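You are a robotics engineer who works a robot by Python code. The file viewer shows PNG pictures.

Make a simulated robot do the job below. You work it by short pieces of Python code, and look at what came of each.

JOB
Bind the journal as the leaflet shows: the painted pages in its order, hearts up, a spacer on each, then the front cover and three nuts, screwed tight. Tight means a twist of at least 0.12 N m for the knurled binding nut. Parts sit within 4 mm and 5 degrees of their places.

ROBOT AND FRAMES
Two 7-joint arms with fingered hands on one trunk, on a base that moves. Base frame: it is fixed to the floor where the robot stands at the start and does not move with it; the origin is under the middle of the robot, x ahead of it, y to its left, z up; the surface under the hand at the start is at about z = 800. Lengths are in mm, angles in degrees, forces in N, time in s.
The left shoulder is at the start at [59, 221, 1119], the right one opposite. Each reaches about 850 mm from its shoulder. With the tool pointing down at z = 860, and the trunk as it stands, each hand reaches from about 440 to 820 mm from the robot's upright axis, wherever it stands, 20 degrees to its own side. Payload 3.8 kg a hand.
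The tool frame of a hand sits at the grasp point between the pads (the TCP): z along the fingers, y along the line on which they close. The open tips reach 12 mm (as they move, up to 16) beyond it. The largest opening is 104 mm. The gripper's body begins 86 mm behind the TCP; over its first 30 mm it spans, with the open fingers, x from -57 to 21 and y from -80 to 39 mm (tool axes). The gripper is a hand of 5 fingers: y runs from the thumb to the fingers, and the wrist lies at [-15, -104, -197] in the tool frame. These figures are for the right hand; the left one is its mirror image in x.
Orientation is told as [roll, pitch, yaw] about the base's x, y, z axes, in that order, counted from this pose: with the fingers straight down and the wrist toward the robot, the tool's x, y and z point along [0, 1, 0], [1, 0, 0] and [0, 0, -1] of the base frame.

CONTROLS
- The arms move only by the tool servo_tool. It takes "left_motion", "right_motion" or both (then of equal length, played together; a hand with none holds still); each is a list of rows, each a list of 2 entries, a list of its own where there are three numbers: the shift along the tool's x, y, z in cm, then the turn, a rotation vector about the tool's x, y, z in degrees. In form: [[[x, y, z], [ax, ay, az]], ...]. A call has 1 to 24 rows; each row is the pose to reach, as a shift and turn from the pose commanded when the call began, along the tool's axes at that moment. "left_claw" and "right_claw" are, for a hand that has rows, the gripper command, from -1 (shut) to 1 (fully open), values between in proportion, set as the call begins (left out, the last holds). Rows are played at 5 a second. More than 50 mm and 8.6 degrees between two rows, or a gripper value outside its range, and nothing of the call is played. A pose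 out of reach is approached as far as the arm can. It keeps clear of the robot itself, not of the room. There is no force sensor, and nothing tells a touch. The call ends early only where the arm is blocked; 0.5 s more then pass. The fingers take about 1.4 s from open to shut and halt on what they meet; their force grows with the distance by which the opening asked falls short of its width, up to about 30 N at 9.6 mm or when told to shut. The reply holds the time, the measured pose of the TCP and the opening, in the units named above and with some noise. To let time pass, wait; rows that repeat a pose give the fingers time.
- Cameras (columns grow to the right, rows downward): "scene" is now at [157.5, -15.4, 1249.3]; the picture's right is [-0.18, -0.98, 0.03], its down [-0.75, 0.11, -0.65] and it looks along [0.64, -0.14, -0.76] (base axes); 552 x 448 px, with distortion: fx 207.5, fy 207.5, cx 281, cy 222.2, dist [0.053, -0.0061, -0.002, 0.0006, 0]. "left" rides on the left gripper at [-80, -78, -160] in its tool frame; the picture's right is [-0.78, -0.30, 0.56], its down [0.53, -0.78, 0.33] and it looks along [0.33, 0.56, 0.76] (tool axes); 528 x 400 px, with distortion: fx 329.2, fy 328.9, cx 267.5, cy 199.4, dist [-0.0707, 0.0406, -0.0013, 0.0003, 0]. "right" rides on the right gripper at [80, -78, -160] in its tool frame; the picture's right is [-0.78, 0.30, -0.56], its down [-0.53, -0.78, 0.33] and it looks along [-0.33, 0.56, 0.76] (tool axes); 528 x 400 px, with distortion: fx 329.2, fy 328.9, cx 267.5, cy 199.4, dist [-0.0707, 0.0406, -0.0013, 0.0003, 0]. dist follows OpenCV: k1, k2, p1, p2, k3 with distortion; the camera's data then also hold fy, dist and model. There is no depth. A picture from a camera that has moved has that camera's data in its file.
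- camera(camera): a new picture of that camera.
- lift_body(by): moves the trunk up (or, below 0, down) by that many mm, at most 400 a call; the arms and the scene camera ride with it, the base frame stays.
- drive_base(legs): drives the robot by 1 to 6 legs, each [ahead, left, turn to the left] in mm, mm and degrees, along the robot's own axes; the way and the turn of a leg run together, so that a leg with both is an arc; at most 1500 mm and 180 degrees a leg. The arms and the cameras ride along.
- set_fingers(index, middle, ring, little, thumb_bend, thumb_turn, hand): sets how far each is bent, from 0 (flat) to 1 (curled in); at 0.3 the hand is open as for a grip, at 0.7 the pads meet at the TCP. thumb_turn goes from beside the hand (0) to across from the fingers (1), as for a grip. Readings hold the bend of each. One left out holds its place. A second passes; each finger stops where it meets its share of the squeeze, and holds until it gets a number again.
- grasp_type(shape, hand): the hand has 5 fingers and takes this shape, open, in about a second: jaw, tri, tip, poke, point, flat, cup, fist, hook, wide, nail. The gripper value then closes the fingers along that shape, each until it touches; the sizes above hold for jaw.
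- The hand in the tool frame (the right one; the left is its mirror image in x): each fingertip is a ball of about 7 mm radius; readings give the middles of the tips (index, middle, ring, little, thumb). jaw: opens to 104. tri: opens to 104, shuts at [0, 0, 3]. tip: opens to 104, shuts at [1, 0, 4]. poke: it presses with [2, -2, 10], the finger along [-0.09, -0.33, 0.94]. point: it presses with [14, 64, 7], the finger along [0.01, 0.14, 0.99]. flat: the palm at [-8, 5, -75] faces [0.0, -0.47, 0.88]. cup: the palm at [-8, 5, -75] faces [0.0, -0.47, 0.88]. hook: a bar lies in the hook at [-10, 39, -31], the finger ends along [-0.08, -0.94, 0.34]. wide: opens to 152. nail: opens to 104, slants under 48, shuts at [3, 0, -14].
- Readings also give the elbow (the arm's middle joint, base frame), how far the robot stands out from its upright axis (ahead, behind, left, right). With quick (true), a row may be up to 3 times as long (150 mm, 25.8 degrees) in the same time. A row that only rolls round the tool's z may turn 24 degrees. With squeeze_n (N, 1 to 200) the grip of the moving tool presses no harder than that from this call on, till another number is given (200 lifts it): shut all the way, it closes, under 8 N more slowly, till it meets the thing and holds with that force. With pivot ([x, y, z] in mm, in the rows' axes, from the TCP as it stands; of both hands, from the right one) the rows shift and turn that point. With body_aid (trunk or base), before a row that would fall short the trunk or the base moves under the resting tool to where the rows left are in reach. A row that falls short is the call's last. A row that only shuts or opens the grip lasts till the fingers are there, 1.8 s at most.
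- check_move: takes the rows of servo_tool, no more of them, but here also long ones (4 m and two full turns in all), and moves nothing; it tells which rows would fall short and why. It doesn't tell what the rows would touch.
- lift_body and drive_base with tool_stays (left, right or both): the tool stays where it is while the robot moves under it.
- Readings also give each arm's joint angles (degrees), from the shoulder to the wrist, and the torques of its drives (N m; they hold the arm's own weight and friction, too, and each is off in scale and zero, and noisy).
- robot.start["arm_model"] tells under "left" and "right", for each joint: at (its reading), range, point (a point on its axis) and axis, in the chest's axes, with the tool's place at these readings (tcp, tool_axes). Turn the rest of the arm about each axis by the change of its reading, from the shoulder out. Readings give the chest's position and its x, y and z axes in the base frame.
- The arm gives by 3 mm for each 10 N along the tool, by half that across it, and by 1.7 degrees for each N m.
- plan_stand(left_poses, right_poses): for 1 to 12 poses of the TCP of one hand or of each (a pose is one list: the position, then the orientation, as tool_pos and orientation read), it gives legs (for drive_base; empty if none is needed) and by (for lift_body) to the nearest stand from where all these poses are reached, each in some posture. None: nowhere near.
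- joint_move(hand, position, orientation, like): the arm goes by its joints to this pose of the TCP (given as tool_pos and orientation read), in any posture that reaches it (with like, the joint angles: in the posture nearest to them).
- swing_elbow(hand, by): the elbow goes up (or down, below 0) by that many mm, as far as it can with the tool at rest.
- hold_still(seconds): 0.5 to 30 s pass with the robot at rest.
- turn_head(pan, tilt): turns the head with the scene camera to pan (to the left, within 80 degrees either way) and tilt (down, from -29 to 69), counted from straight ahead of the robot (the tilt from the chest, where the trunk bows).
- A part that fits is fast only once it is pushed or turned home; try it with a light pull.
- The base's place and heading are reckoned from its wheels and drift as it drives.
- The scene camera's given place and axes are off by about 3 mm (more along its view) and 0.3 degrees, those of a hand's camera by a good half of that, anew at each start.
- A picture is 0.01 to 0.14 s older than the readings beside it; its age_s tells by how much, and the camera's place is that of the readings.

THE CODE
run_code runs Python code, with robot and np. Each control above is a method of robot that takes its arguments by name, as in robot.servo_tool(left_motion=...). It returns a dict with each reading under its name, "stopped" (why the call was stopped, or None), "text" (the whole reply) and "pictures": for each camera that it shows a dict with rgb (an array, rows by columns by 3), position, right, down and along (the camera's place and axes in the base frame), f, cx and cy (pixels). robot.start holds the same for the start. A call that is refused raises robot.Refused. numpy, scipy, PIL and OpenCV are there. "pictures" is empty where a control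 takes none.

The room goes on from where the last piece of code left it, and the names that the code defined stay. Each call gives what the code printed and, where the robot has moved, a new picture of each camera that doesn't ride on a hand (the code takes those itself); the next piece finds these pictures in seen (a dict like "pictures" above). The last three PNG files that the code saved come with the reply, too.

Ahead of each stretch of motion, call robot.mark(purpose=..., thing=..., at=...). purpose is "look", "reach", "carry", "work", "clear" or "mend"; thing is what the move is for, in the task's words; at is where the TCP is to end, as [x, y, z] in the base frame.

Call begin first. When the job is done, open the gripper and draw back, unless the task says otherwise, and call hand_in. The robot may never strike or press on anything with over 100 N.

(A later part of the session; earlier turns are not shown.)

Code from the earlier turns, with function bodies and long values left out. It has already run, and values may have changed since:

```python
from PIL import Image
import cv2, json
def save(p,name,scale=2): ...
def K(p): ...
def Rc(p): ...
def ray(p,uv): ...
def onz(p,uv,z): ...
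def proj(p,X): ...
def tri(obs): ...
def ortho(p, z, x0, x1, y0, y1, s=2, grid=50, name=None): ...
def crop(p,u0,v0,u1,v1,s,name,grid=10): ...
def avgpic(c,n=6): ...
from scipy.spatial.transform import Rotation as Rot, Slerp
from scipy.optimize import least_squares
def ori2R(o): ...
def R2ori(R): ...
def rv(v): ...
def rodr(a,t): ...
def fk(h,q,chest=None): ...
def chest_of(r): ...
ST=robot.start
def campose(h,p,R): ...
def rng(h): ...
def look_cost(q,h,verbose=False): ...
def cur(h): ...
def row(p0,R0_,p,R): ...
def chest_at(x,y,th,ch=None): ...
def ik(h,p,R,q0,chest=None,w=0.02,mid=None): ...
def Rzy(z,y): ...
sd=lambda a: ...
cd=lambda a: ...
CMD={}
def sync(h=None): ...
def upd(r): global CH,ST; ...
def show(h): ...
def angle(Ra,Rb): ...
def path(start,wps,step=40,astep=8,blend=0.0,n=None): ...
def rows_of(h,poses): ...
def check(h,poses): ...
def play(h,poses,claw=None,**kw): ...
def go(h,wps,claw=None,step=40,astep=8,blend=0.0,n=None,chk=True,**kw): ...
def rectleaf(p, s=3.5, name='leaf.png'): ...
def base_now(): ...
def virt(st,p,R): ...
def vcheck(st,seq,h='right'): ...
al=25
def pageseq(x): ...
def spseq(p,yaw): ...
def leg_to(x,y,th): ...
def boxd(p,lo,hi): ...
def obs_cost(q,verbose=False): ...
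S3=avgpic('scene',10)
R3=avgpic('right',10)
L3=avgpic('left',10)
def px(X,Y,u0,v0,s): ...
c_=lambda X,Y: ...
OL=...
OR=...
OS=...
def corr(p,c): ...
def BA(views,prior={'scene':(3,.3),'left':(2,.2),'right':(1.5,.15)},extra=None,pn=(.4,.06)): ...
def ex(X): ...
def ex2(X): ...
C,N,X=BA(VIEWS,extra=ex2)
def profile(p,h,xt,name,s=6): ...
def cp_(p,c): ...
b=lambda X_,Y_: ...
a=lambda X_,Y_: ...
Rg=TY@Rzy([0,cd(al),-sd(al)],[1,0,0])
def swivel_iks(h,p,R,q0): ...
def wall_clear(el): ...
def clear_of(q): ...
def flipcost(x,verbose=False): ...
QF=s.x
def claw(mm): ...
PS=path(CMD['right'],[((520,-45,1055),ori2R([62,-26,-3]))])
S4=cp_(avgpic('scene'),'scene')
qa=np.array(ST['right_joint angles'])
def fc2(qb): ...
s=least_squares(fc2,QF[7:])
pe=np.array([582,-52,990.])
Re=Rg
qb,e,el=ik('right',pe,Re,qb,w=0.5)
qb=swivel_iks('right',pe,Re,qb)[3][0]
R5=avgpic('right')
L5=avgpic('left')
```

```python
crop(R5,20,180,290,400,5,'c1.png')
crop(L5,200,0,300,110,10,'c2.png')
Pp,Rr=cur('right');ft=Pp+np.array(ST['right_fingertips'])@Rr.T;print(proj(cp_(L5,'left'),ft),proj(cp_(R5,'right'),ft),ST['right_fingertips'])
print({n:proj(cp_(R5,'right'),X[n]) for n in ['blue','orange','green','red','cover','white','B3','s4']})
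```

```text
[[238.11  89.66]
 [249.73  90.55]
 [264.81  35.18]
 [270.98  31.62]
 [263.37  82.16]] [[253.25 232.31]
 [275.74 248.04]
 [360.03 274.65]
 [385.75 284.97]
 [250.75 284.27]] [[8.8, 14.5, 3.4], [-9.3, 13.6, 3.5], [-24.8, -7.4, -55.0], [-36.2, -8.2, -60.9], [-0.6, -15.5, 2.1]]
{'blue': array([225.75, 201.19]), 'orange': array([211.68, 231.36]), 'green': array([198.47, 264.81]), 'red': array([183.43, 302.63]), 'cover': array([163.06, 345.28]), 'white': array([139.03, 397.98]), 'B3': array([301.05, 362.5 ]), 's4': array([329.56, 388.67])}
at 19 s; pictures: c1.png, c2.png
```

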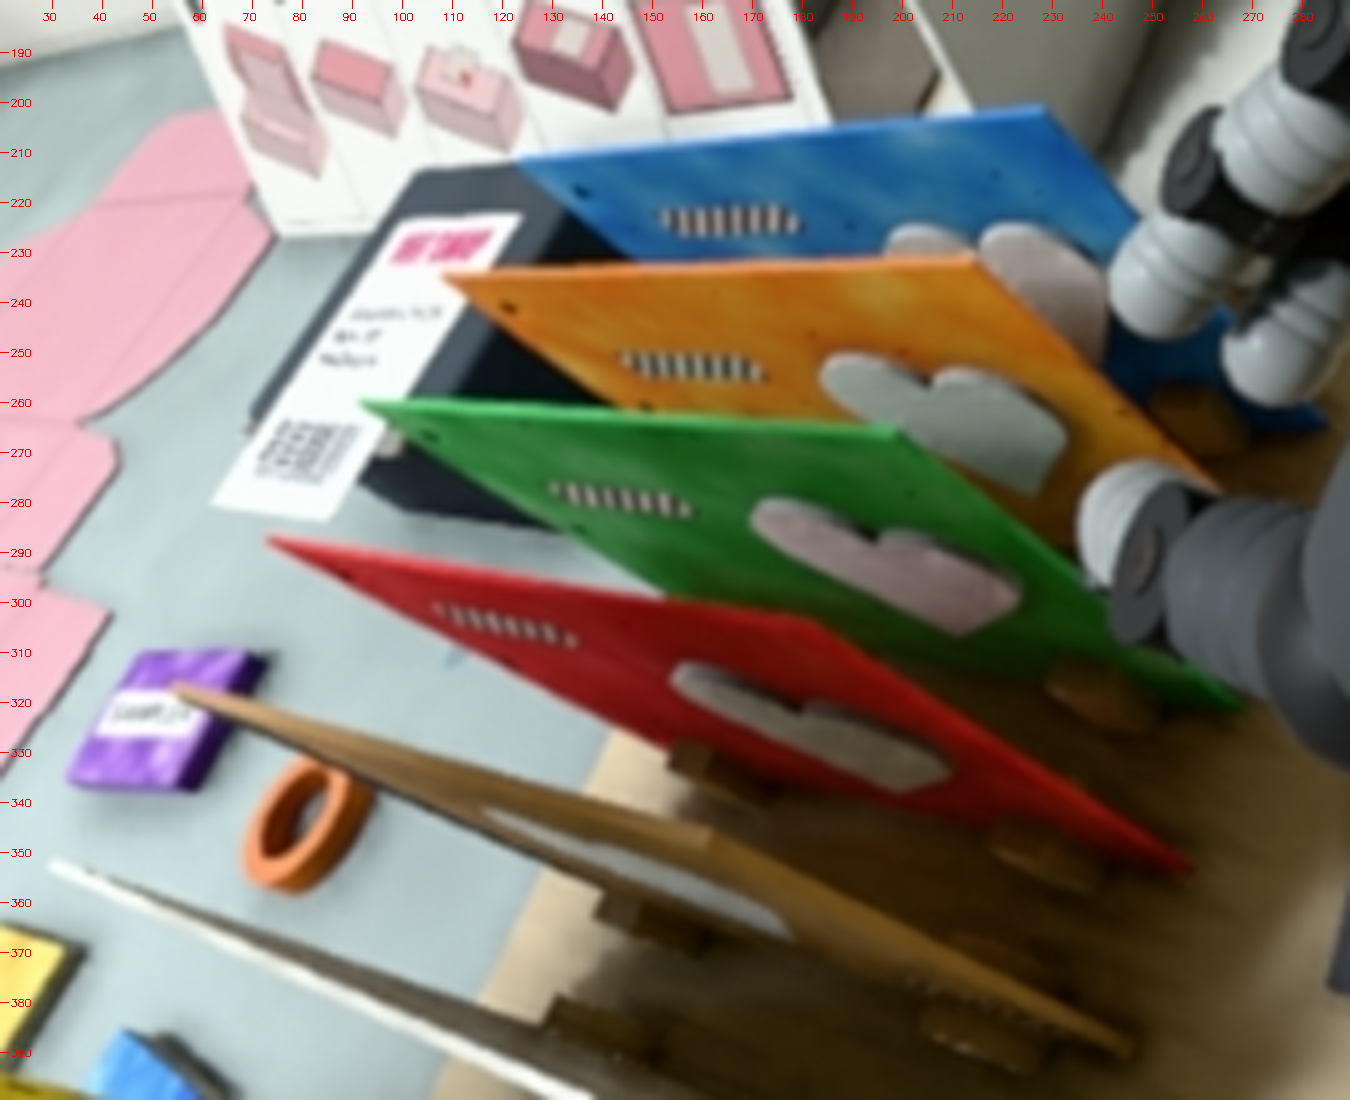

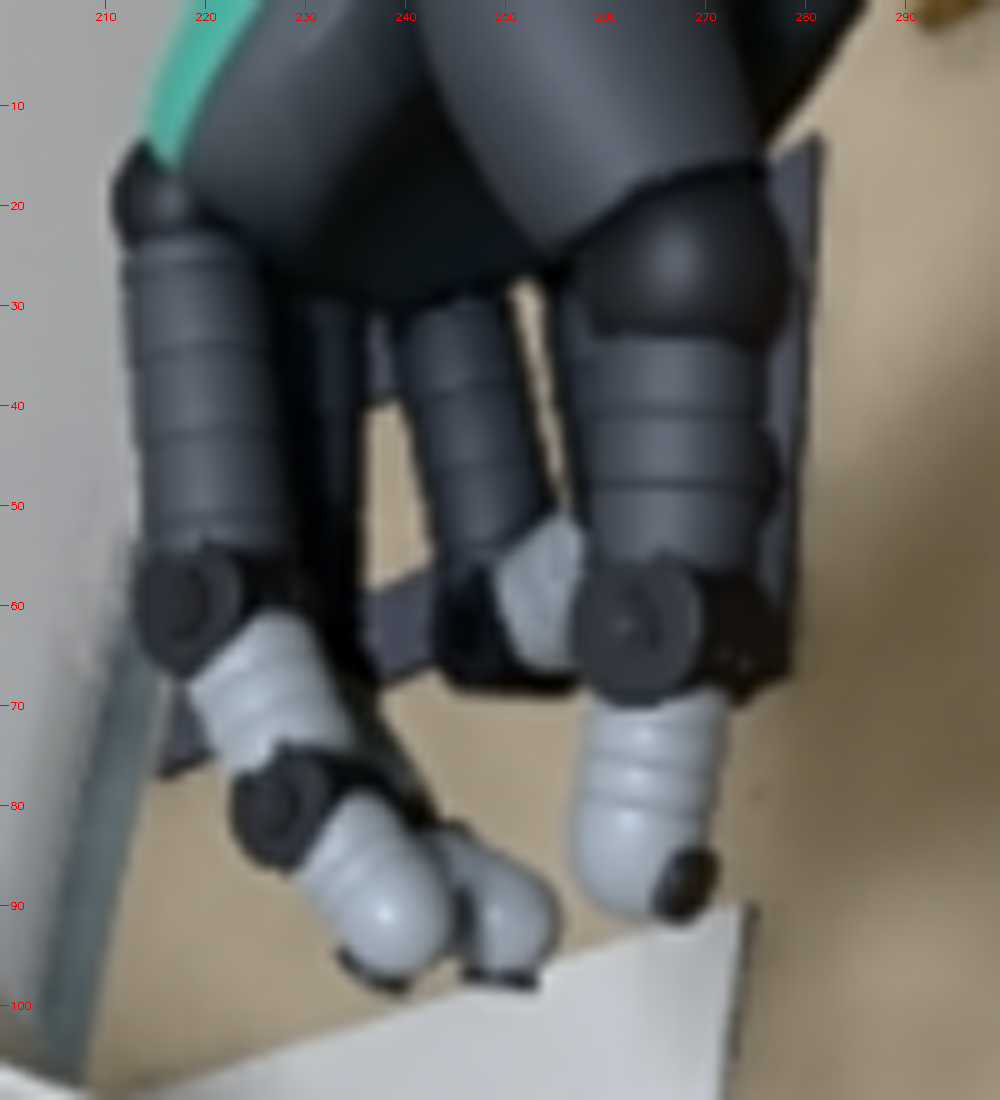

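```python
d_=lambda X_,Y_:px(X_,Y_,20,180,5)
OR5={'blue':d_(1043,107),'orange':d_(972,257),'green':d_(895,431),'red':d_(806,623),'cover':d_(709,838),'coverL':d_(174,689),'whiteL':d_(52,863)}
OL.update({'coverL':c_(106,1011),'whiteL':c_(272,1075)})
OR.update({'orange':px(431,175,90,80,5),'blue':px(512,78,90,80,5)});OS.update({'orange':px(151,175,220,130,8),'blue':px(152,118,220,130,8)})
VIEWS=[('left',L3,OL),('right',R3,OR),('scene',S3,OS),('right',R5,OR5)]
def ex3(X):
    r=list(ex2(X));z=np.array([X[n][2] for n in ['pink','purple','yellow','white','cover','red','green','orange','blue','coverL','whiteL']]);return np.r_[r,(z-z.mean())/.4]
C,N,X=BA(VIEWS,extra=ex3);CAL=C;print(C,N)
O=X['p2t'].copy();YAW=np.degrees(np.arctan2(X['p1t'][1]-X['p3t'][1],X['p1t'][0]-X['p3t'][0]));TY=rv([0,0,YAW]);EX,EY,EZ=TY.T;print(O,YAW,X['s1'])
for n in ['pink','purple','yellow','white','cover','red','green','orange','blue','coverL','whiteL','p1t','p3t','cfl','cnl']: print(n,(X[n]-O)@TY)
```

```text
left rms 0.14 {}
right rms 0.17 {}
scene rms 0.2 {'p3b': [-0.6, 0.4]}
right rms 0.16 {}
{'scene': array([-3.11,  1.1 ,  1.06, -0.16,  0.13, -0.42]), 'left': array([-0.  , -2.53,  0.28, -0.25,  0.13, -0.08]), 'right': array([ 0.37,  0.05, -0.28,  0.1 , -0.  ,  0.17])} [[-0.   -0.09  0.01 -0.02  0.01 -0.01]
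 [-0.1   0.29 -0.32 -0.02 -0.01 -0.  ]
 [-0.05  0.02  0.02 -0.01  0.   -0.01]
 [ 0.13 -0.28  0.3   0.04  0.01  0.02]]
[466.84 -52.83 865.51] -4.281540460357151 [659.42 -60.84 813.19]
pink [-82.48 107.56  77.02]
purple [-46.04 107.39  76.81]
yellow [-10.09 107.4   77.12]
white [ 26.42 107.66  77.1 ]
cover [ 63.39 107.65  77.37]
red [ 98.31 108.11  77.02]
green [134.01 108.04  77.04]
orange [170.18 107.99  77.24]
blue [206.39 108.07  76.96]
coverL [ 63.39 288.02  76.76]
whiteL [ 26.15 288.43  77.21]
p1t [49.85  0.14 -0.22]
p3t [-49.94   0.14  -0.03]
cfl [ 66.    12.49 -51.83]
cnl [-64.91  12.29 -51.86]
at 19 s; pictures: none, as the robot has not moved
```

```python
def W(x,y,z): return O+TY@np.array([x,y,z],float)
def Lo(p): return (np.array(p)-O)@TY
PX={'pink':-82.4,'purple':-46,'yellow':-10.1,'white':26.4,'cover':63.4,'red':98.3,'green':134,'orange':170.2,'blue':206.4}
Rg=TY@Rzy([0,cd(al),-sd(al)],[1,0,0])
def gpose(n): return W(PX[n]+0.5,107.8+12.3,77-18.7)
g=gpose('green')
ps=path(CMD['right'],[(g-45*Rg[:,2],Rg)],step=30)+path((g-45*Rg[:,2],Rg),[(g,Rg)],step=15)
print(check('right',ps));play('right',ps);show('right');print(Lo(ST['right_tool_pos']),Lo(g))
R6=avgpic('right',3);L6=avgpic('left',3);save(R6,'right.png');crop(L6,200,60,360,240,6,'c1.png')
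```

```text
every row is in reach
right t 21.0 pos [610.7, 56.5, 924.7] ori [64.9, -0.1, -4.3] open 13.4 q [56.0, 33.5, -50.4, 91.4, 63.5, -30.2, 64.5] elbow [231.4, -314.7, 951.3]
[135.29 119.77  59.19] [134.5 120.1  58.3]
at 21 s; pictures: scene, right.png, c1.png
```

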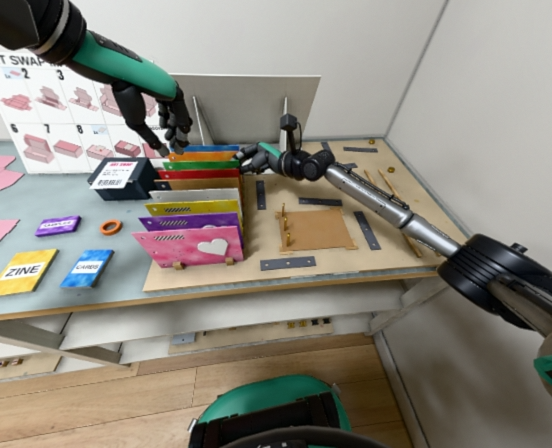

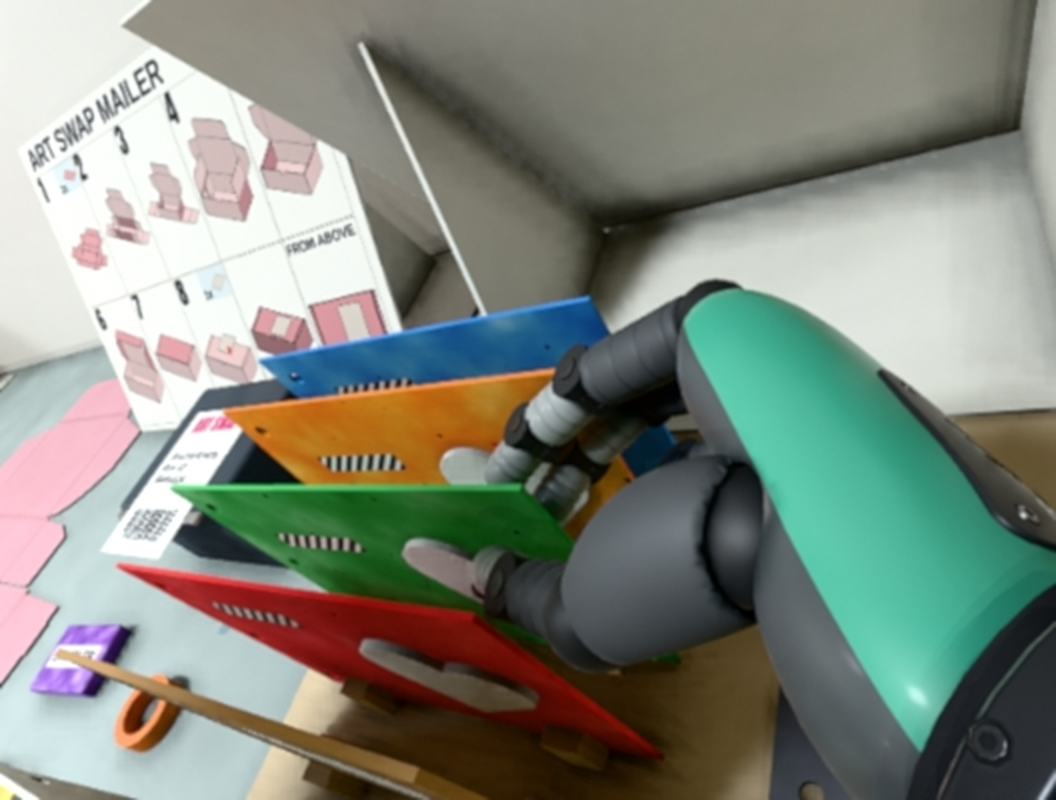

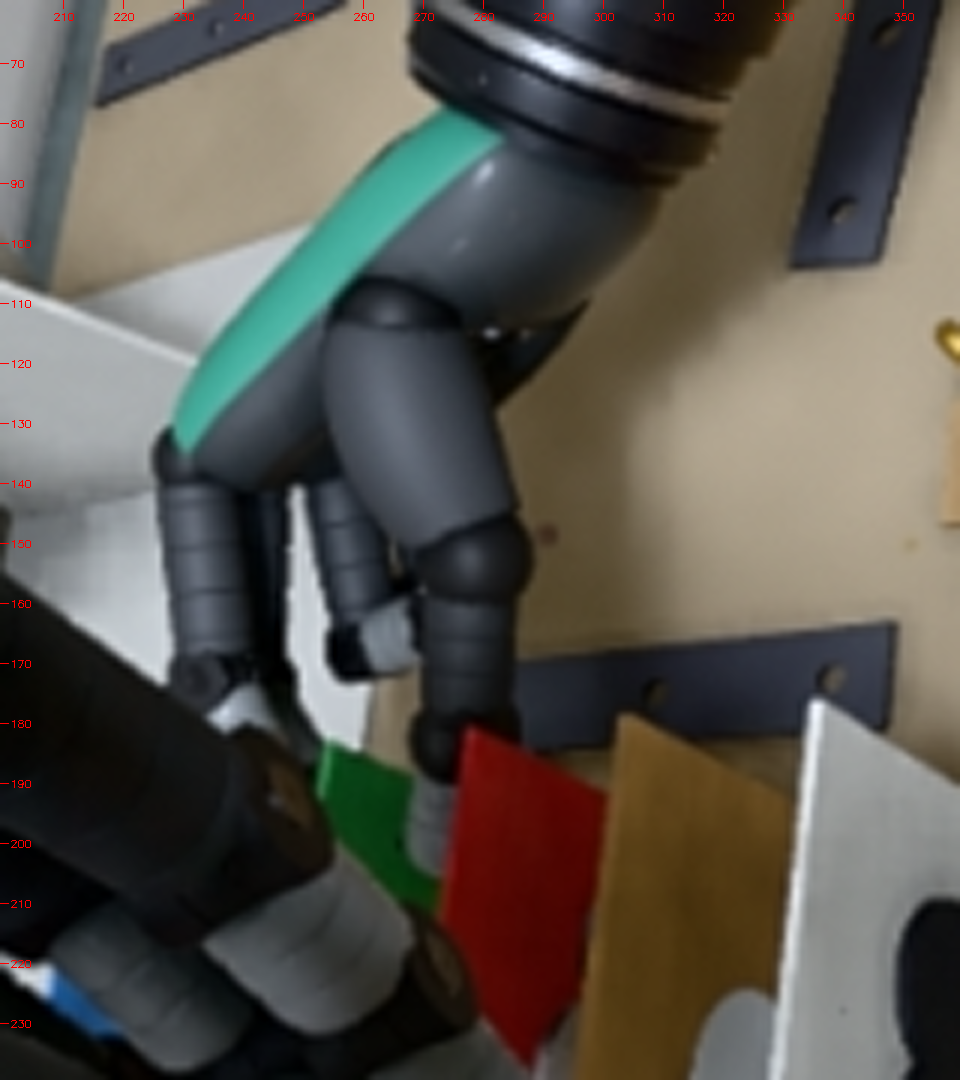

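```python
def hold(h,claw=None,n=1,**kw): return play(h,[CMD[h]]*n,claw,**kw)
play('right',[(g-EX*1.0,Rg)],claw=-1,squeeze_n=200);show('right');print(ST['right_fingertips'])
robot.mark(purpose='carry',thing='the green page',at=W(46,-155,25).tolist())
go('right',[(g-EX*1.0+EZ*30,Rg)],step=15);print(ST['right_fingertips'])
R7=avgpic('right',3);L7=avgpic('left',3);save(R7,'right.png');save(L7,'left.png')
```

```text
right t 22.1 pos [608.5, 58.4, 923.5] ori [64.9, 0.0, -4.3] open 0.2 q [55.9, 33.4, -50.4, 91.6, 63.1, -30.4, 64.9] elbow [231.4, -314.7, 951.3]
[[9.2, 5.2, 3.7], [-9.2, 5.1, 4.0], [-25.4, -8.4, -57.6], [-36.1, -8.0, -64.0], [0.1, -6.4, 3.8]]
right t 23.7 pos [607.9, 58.5, 954.2] ori [64.8, 0.0, -4.3] open 0.2 q [57.7, 33.8, -48.9, 94.1, 61.9, -34.1, 68.1] elbow [233.1, -318.4, 960.3]
[[10.6, 3.8, 3.6], [-8.2, 5.2, 2.6], [-24.7, -5.2, -65.4], [-36.5, -5.8, -69.8], [0.1, -6.9, 2.9]]
at 24 s; pictures: scene, right.png, left.png
```

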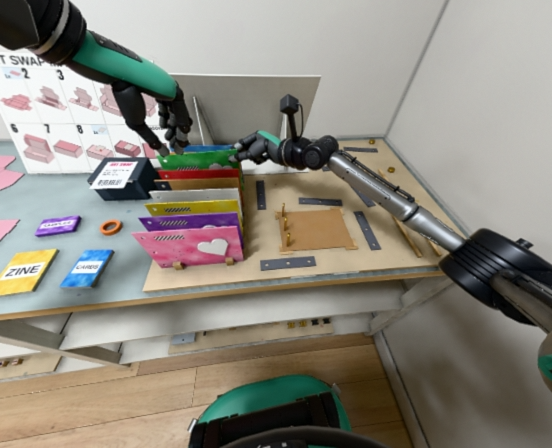

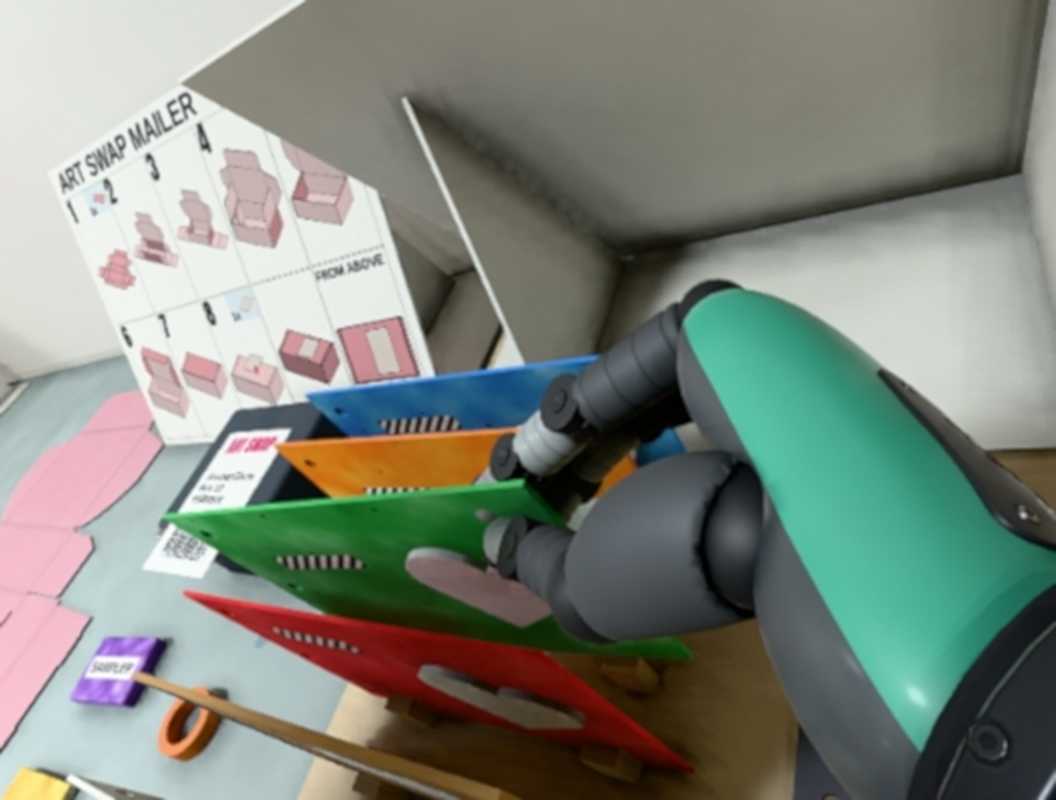

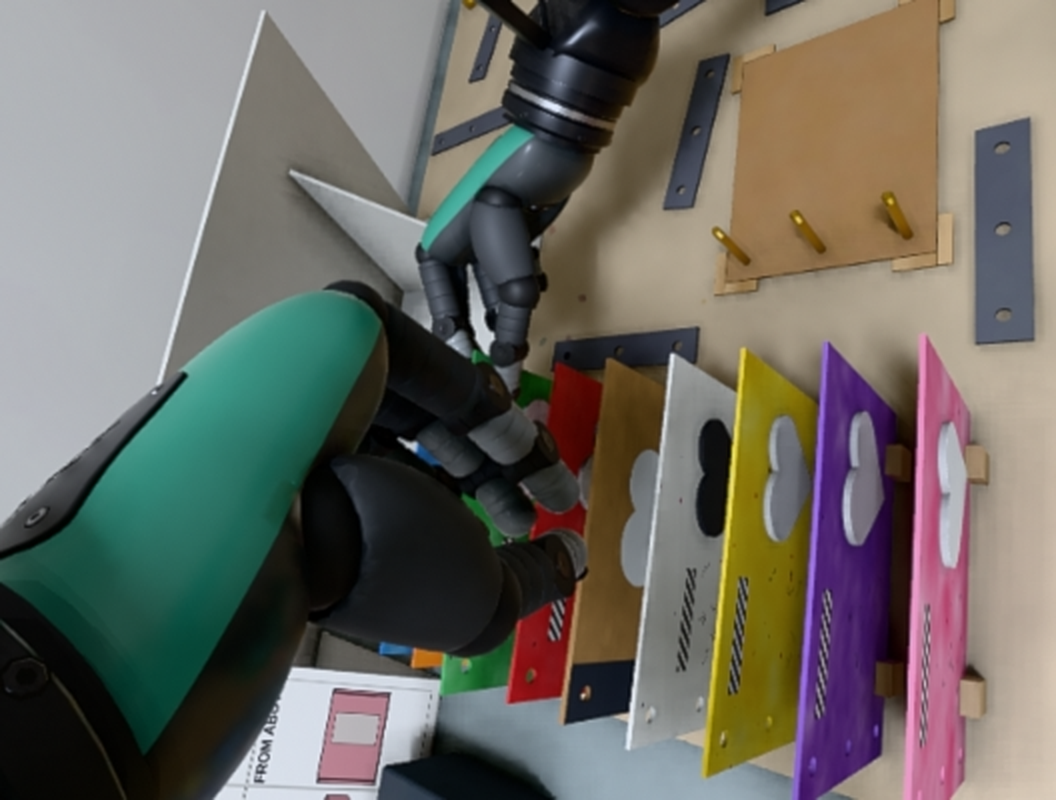

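```python
from scipy.ndimage import map_coordinates, gaussian_filter1d
PAGE=dict(lo=np.array([-65,-168.,-1.1]),hi=np.array([65,12.,1.1]))
SPC=dict(lo=np.array([-65,-12.5,-1.25]),hi=np.array([65,12.5,1.25]))
def samp(im,uv): return np.stack([map_coordinates(im[...,k],[uv[...,1],uv[...,0]],order=3,mode='nearest',prefilter=False) for k in range(3)],-1)
def chrom(c): return c/(c.sum(-1,keepdims=True)+12)
def edge_pts(M,p,T,ds=5):
    t,R=T;lo,hi=M['lo'],M['hi'];cam=(np.array(p['position'])-t)@R;out=[]
    for ax,side in [(0,0),(0,1),(1,0),(1,1)]:
        o=1-ax;v=(lo,hi)[side][ax];sg=(-1,1)[side]
        vis=(cam[ax]-v)*sg>0;top=cam[2]>0
        z=(lo[2] if top else hi[2]) if vis else (hi[2] if top else lo[2])
        for s in np.linspace(lo[o]+3,hi[o]-3,max(4,int((hi[o]-lo[o])/ds))):
            P_=np.zeros(3);P_[ax]=v;P_[o]=s;P_[2]=z;D=np.zeros(3);D[o]=1;Nn=np.zeros(3);Nn[ax]=sg;out.append((P_,D,Nn))
    return [np.array(a) for a in zip(*out)]
def find_edges(M,p,T,k,isin,ds=5,mask=None):
    t,R=T;P_,D,Nn=edge_pts(M,p,T,ds);u=proj(p,t+P_@R.T);d=proj(p,t+(P_+D)@R.T)-u;nn=proj(p,t+(P_+Nn)@R.T)-u
    n=np.c_[-d[:,1],d[:,0]];n/=np.linalg.norm(n,axis=1,keepdims=True)+1e-9;n*=np.sign((n*nn).sum(1))[:,None]
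    im=p['rgb'].astype(float);H,Wd=im.shape[:2];s=np.arange(-k-4,k+4.01,.25);res=[]
    for i in range(len(u)):
        if not(4<u[i,0]<Wd-5 and 4<u[i,1]<H-5): continue
        if mask is not None and mask[int(u[i,1]),int(u[i,0])]: continue
        tt=np.array([n[i,1],-n[i,0]])
        pr=np.mean([samp(im,u[i]+s[:,None]*n[i]+o*tt) for o in(-1,0,1)],0);g=np.linalg.norm(np.gradient(pr,axis=0),axis=1)*4
        ins=isin(pr);best=None
        for j in range(16,len(s)-16):
            if g[j]>=g[j-1] and g[j]>g[j+1] and g[j]>6 and ins[j-10] and not ins[j+10]:
                sc=g[j]/(1+(s[j]/k)**2)
                if best is None or sc>best[0]: best=(sc,j)
        if best:
            j=best[1];w=np.maximum(g[j-6:j+7]-.5*g[j],0);sj=(w*s[j-6:j+7]).sum()/w.sum();res.append((P_[i],u[i]+sj*n[i],n[i]))
    return [np.array(a) for a in zip(*res)] if res else None
def page_isin(p,T,M=PAGE,tol=.085):
    t,R=T;G=np.array([[x,y,0] for x in np.linspace(-55,55,9) for y in np.linspace(-150,5,14)]);u=proj(p,t+G@R.T)
    H,Wd=p['rgb'].shape[:2];u=u[(u[:,0]>0)&(u[:,0]<Wd-1)&(u[:,1]>0)&(u[:,1]<H-1)]
    c=chrom(samp(p['rgb'].astype(float),u));sat=np.linalg.norm(c-1/3,axis=1)
    ref=np.median(c[sat>np.percentile(sat,50)],0);dv=ref-ref.mean();L=np.linalg.norm(dv);dv/=L
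    def f(pr):
        c=chrom(pr);c=c-c.mean(-1,keepdims=True);al_=c@dv;return (al_>.45*L)&(np.linalg.norm(c-al_[:,None]*dv,axis=1)<.35*al_)
    return f
def spc_isin(p,T):
    def f(pr): return (pr[:,2]>pr[:,0]*.97)&(pr.sum(1)<400)&(pr[:,2]<pr[:,0]*1.7+8)
    return f
def dT(T,x): return (T[0]+T[1]@x[:3],T[1]@rv(x[3:]))
def fitpose(M,pics,T,isin,ks=(5,2.5,1.5),pts=(),prior=(10,10,10,10,10,10),verbose=True,ds=5,wts=None):
    T0=T
    for k in ks:
        E=[find_edges(M,p,T,k,isin(p,T),ds,p.get('mask')) for p in pics] if k else [None]*len(pics)
        def f(x,full=False):
            t,R=dT(T0,x);r=[]
            for i,(p,e) in enumerate(zip(pics,E)):
                if e is None: continue
                rr=((proj(p,t+e[0]@R.T).reshape(-1,2)-e[1])*e[2]).sum(1);r.append(rr/.35*(wts[i] if wts else 1))
                if full: print('  n',len(rr),'mad',np.median(np.abs(rr)).round(2),'mean',rr[np.abs(rr)<1].mean().round(2),end=';')
            for p,P_,uv in pts: r.append((proj(p,t+R@np.array(P_,float))-uv)/(.3 if k else 1))
            r.append(x/np.array(prior));return np.concatenate(r)
        x0=np.r_[T0[1].T@(T[0]-T0[0]),np.degrees(Rot.from_matrix(T0[1].T@T[1]).as_rotvec())]
        s=least_squares(f,x0,loss='cauchy' if k else 'linear',f_scale=max(1,k*.8) if k else 1);T=dT(T0,s.x)
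    if verbose: f(s.x,True);print()
    for p,e in zip(pics,E): p['_e']=e
    return T
def overlay(M,p,T,s=4,box=None,extra=(),pad=20):
    t,R=T;lo,hi=M['lo'],M['hi'];cam=(np.array(p['position'])-t)@R;z=hi[2] if cam[2]>0 else lo[2]
    cs=np.array([[lo[0],lo[1],z],[hi[0],lo[1],z],[hi[0],hi[1],z],[lo[0],hi[1],z],[lo[0],lo[1],z]])
    ol=np.concatenate([np.linspace(cs[i],cs[i+1],30) for i in range(4)]);u=proj(p,t+ol@R.T);H,Wd=p['rgb'].shape[:2]
    if box is None: box=np.r_[np.maximum(u.min(0)-pad,0),np.minimum(u.max(0)+pad,[Wd,H])].astype(int)
    u0,v0,u1,v1=[int(b) for b in box];im=np.ascontiguousarray(cv2.resize(p['rgb'][v0:v1,u0:u1],None,fx=s,fy=s,interpolation=cv2.INTER_CUBIC))
    q=lambda uv:(int(round((uv[0]-u0+.5)*s)),int(round((uv[1]-v0+.5)*s)))
    for uv in u: cv2.circle(im,q(uv),1,(0,255,255),-1)
    th=np.linspace(0,2*np.pi,14)[:-1]
    for hx in(-50,0,50):
        for uv in proj(p,t+np.c_[hx+4.1*np.cos(th),4.1*np.sin(th),th*0+z]@R.T): cv2.circle(im,q(uv),1,(0,255,255),-1)
    if p.get('_e') is not None:
        for uv in p['_e'][1]: cv2.circle(im,q(uv),1,(255,0,255),-1)
    for P_ in extra: cv2.drawMarker(im,q(proj(p,P_)),(255,0,0),cv2.MARKER_CROSS,7,1)
    return im
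def montage(ims,name):
    H=max(i.shape[0] for i in ims);Image.fromarray(np.hstack([np.pad(i,((0,H-i.shape[0]),(0,4),(0,0))) for i in ims])).save(name)
def inhand(T,pose=None):
    p,R=pose or cur('right');return (R.T@(T[0]-p),R.T@T[1])
def fromhand(Hh,pose=None):
    p,R=pose or cur('right');return (p+R@Hh[0],R@Hh[1])
RRACK=np.c_[EZ,EY,-EX]
def rackpose(n): return (W(PX[n],107.8+168,77-65),RRACK)
HNOM=inhand(rackpose('green'),(gpose('green')-EX*.5,Rg))
def rel(T,Rref=None):
    Rref=TY if Rref is None else Rref
    return Lo(T[0]).round(2),np.degrees(Rot.from_matrix(Rref.T@T[1]).as_rotvec()).round(2)
Rc7,Lc7=cp_(R7,'right'),cp_(L7,'left')
T=fitpose(PAGE,[Rc7,Lc7],fromhand(HNOM),page_isin,ks=(0,),pts=[(Rc7,(65,12,0),(81.5,257.5)),(Rc7,(65,-168,0),(261.5,240.5)),(Rc7,(-65,-168,0),(346,329)),(Lc7,(65,12,0),(220.5,346.5))],verbose=False)
print(rel(T,RRACK))
T=fitpose(PAGE,[Rc7],T,page_isin);print(rel(T,RRACK))
montage([overlay(PAGE,Rc7,T,4)],'c1.png');montage([overlay(PAGE,Lc7,T,4)],'c2.png')
```

```text
(array([122.91, 273.76,  37.93]), array([ 3.91, -0.86,  1.51]))
  n 33 mad 0.07 mean 0.02;
(array([123.16, 273.2 ,  40.47]), array([ 3.63, -1.66,  0.86]))
at 24 s; pictures: c1.png, c2.png
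```

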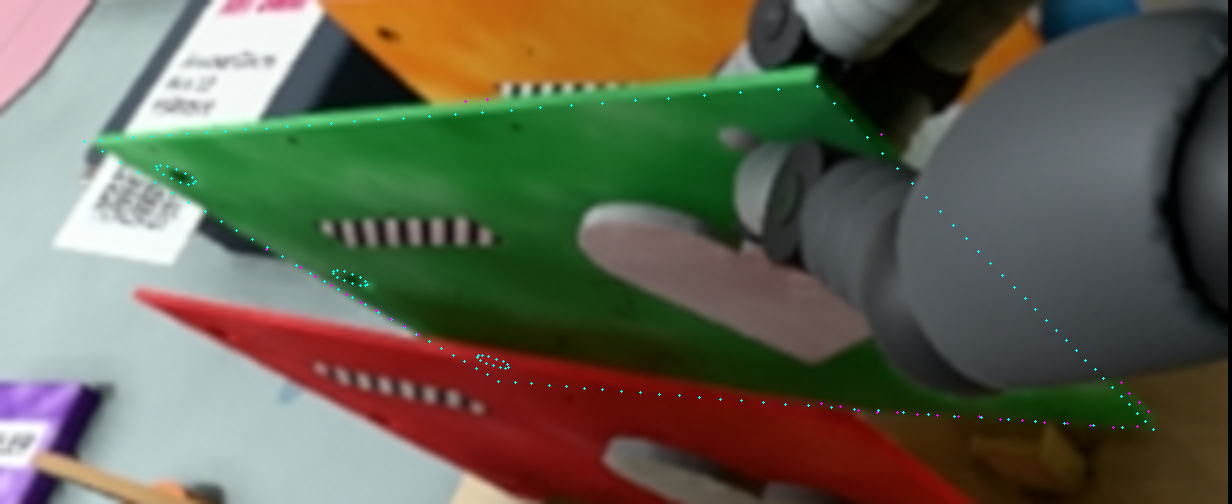

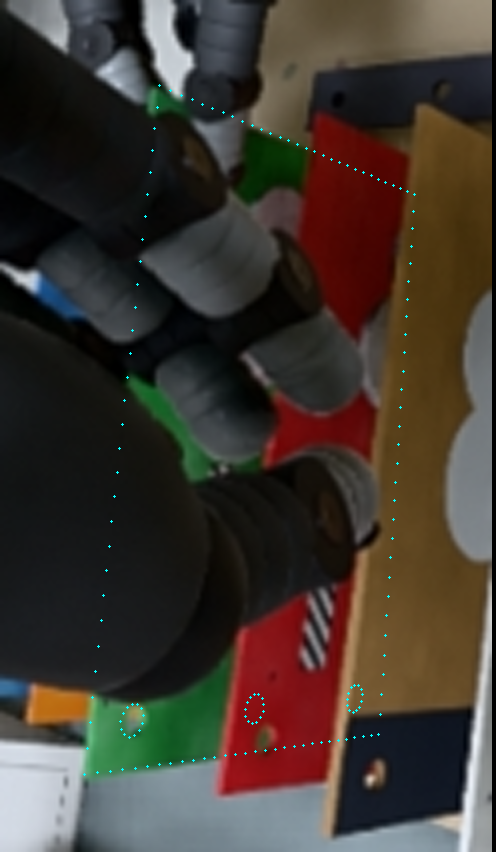

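```python
def toolfor(T,Hh): R=T[1]@Hh[1].T;return (T[0]-R@Hh[0],R)
def flatT(z,beta,dx=0,dy=0): return (W(dx,dy,z),TY@rv([-beta,0,0]))
RACK=set(PX)
def page_clear(poses,Hh,skip):
    G=np.array([[x,y,0] for x in np.linspace(-65,65,14) for y in np.linspace(-168,12,19)]);out=[]
    for ps in poses:
        t,R=fromhand(Hh,ps);L=Lo(t+G@R.T)
        dp=boxd(L,[-53,-3,-60],[53,3,0]).min();dr=min([boxd(L,[PX[n]-4,108,-60],[PX[n]+1.5,288,77]).min() for n in RACK if n!=skip] or [99])
        dl=np.linalg.norm(t+G@R.T-cur('left')[0],axis=1).min()-20
        out.append((dp,dr,dl))
    return np.array(out).min(0).round(1)
def carry_path(Hh,n,zh=22,beta=3):
    p0,R_=CMD['right'];l=Lo(p0);end=toolfor(flatT(zh,beta),Hh);le=Lo(end[0])
    sl=Slerp([0,1],Rot.from_matrix([R_,end[1]]))
    wps=[(W(l[0],l[1]-90,124),R_),(W(l[0],l[1]-190,126),R_),(W(l[0]*.35+le[0]*.65,-128,112),sl(.6).as_matrix()),end]
    return path(CMD['right'],wps,step=45,astep=7.8,blend=.9)
Hh=inhand(T);ps=carry_path(Hh,'green');print(len(ps),page_clear(ps,Hh,'green'),check('right',ps))
q=np.array(ST['right_joint angles'])
for pp in ps[::2]:
    q,e,el=ik('right',*pp,q,w=2);print(Lo(pp[0]).round(),q.round(),round(e,1),el.round(),round(wall_clear(el)))
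```

```text
17 [ 18.   21.  122.4] every row is in reach
[134.  80. 104.] [ 58.  39. -46.  96.  70. -35.  63.] 0.5 [ 223. -342.  971.] 117
[133.  -1. 124.] [ 54.  48. -38.  97.  85. -39.  50.] 0.9 [ 193. -379.  984.] 78
[130. -69. 125.] [ 51.  54. -32.  94.  97. -45.  42.] 0.6 [ 170. -401.  994.] 55
[115. -89. 121.] [ 55.  56. -33.  92.  99. -56.  52.] 0.3 [ 171. -408. 1010.] 48
[ 100. -104.  118.] [ 59.  57. -36.  89. 101. -68.  61.] 0.4 [ 179. -409. 1022.] 47
[  84. -120.  114.] [ 64.  56. -39.  83. 104. -80.  69.] 0.4 [ 189. -405. 1031.] 51
[  71. -133.   96.] [ 67.  54. -42.  76. 106. -90.  75.] 0.4 [ 200. -398. 1033.] 60
[  58. -143.   63.] [ 68.  50. -46.  68. 108. -99.  79.] 0.4 [ 213. -386. 1028.] 73
[  46. -153.   29.] [  69.   46.  -50.   56.  110. -107.   82.] 0.6 [ 229. -369. 1022.] 91
at 24 s; pictures: scene
```

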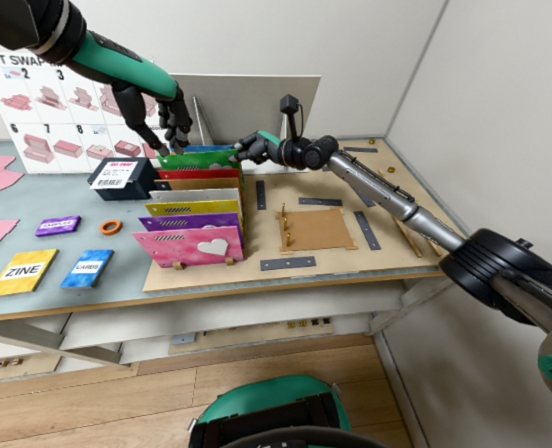

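```python
print(check('right',ps+[toolfor(flatT(-5,3),Hh),toolfor(flatT(-46,14),Hh)]))
play('right',ps);show('right');print(ST['right_fingertips'])
def shots(n=4): return cp_(avgpic('right',n),'right'),cp_(avgpic('left',n),'left'),cp_(avgpic('scene',n),'scene')
Rp_,Lp_,Sp_=shots();save(Rp_,'right.png');save(Lp_,'left.png')
```

```text
every row is in reach
right t 27.5 pos [501.7, -208.3, 897.1] ori [-39.6, 83.2, -109.6] open 0.2 q [70.5, 47.0, -52.7, 56.7, 111.6, -106.5, 81.7] elbow [230.1, -371.3, 1021.9]
[[8.0, 4.2, 4.3], [-9.1, 5.7, 2.8], [-24.6, -3.1, -66.3], [-37.1, -5.1, -71.0], [0.1, -6.9, 2.9]]
at 28 s; pictures: scene, right.png, left.png
```

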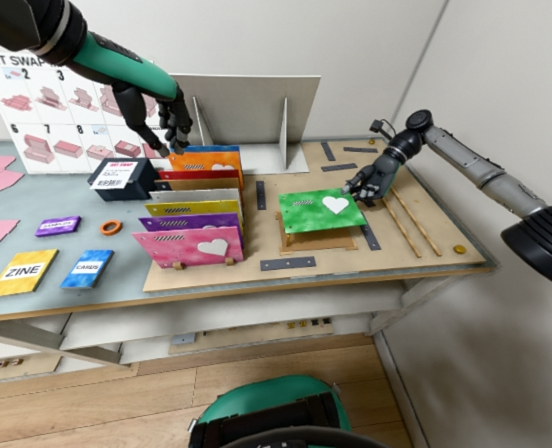

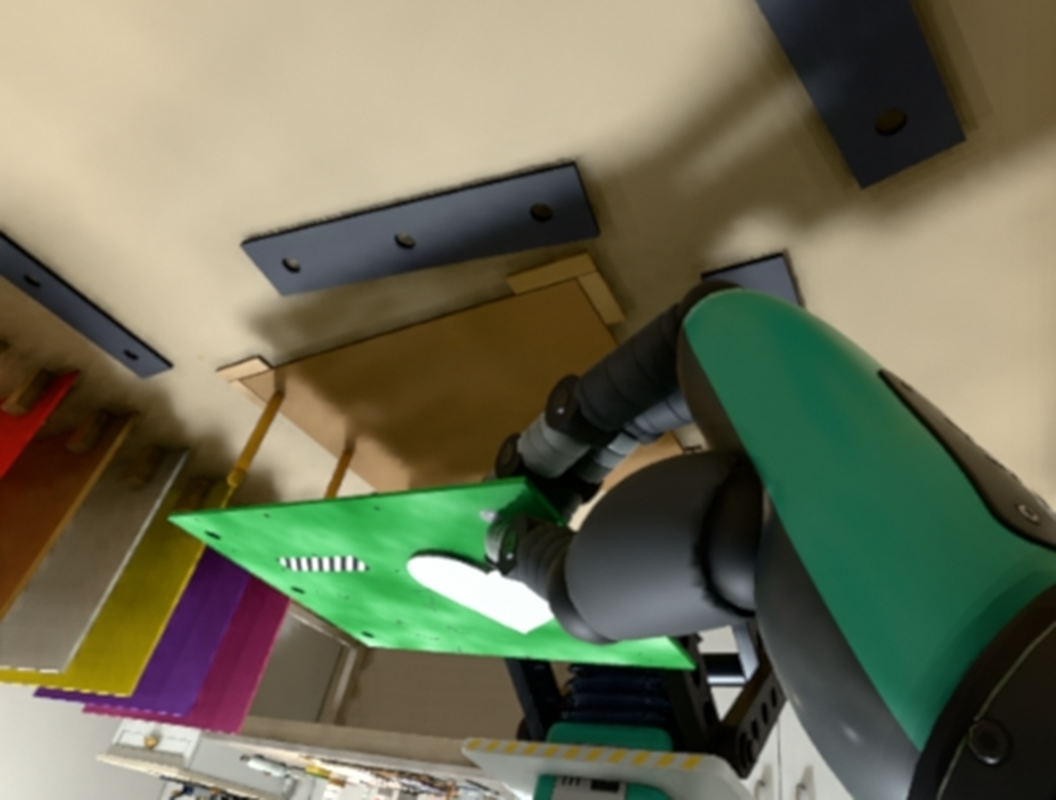

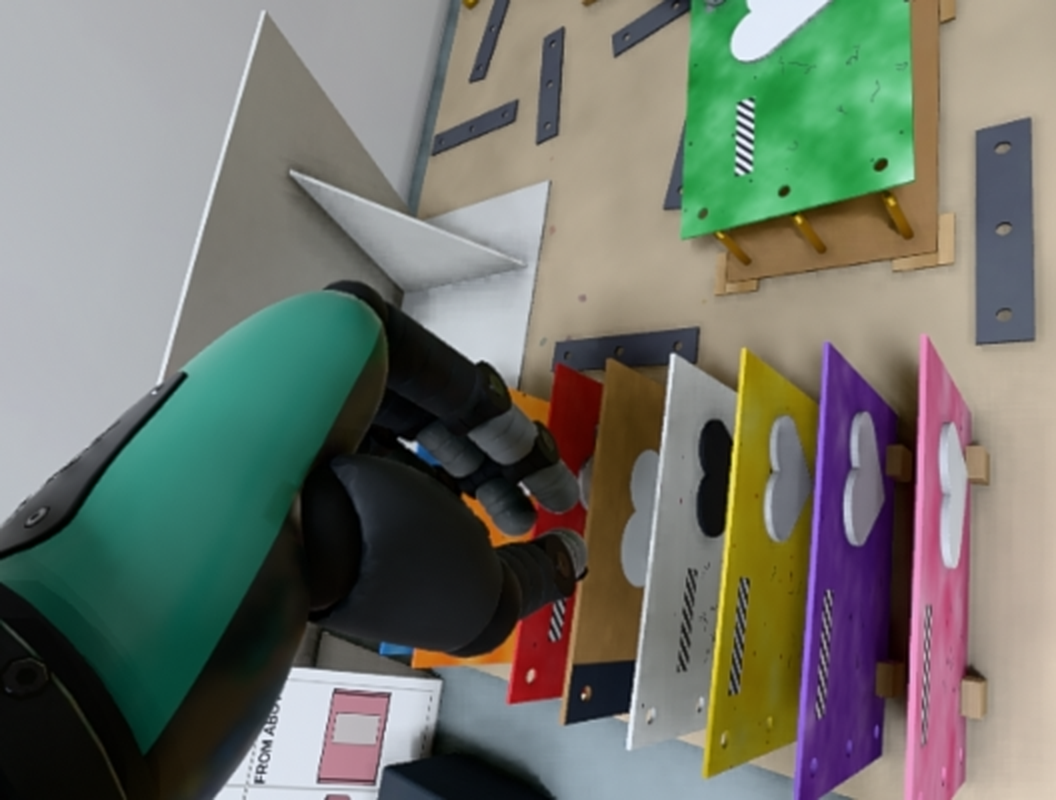

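```python
T=fitpose(PAGE,[Rp_,Lp_,Sp_],fromhand(Hh),page_isin,wts=[1,1,.6]);print(rel(T))
POSTS=[W(x,0,z) for x in(-50,0,50) for z in(0,-49)]
montage([overlay(PAGE,Rp_,T,7,box=(70,160,250,340),extra=POSTS)],'c1.png');montage([overlay(PAGE,Lp_,T,7,box=(330,0,480,150),extra=POSTS)],'c2.png');montage([overlay(PAGE,Sp_,T,9,box=(265,180,370,260),extra=POSTS)],'c3.png')
```

```text
n 79 mad 0.14 mean 0.02;  n 74 mad 0.24 mean 0.12;  n 112 mad 0.44 mean 0.15;
(array([-2.88,  1.87, 26.05]), array([-2.81,  2.59,  1.1 ]))
at 28 s; pictures: c1.png, c2.png, c3.png
```

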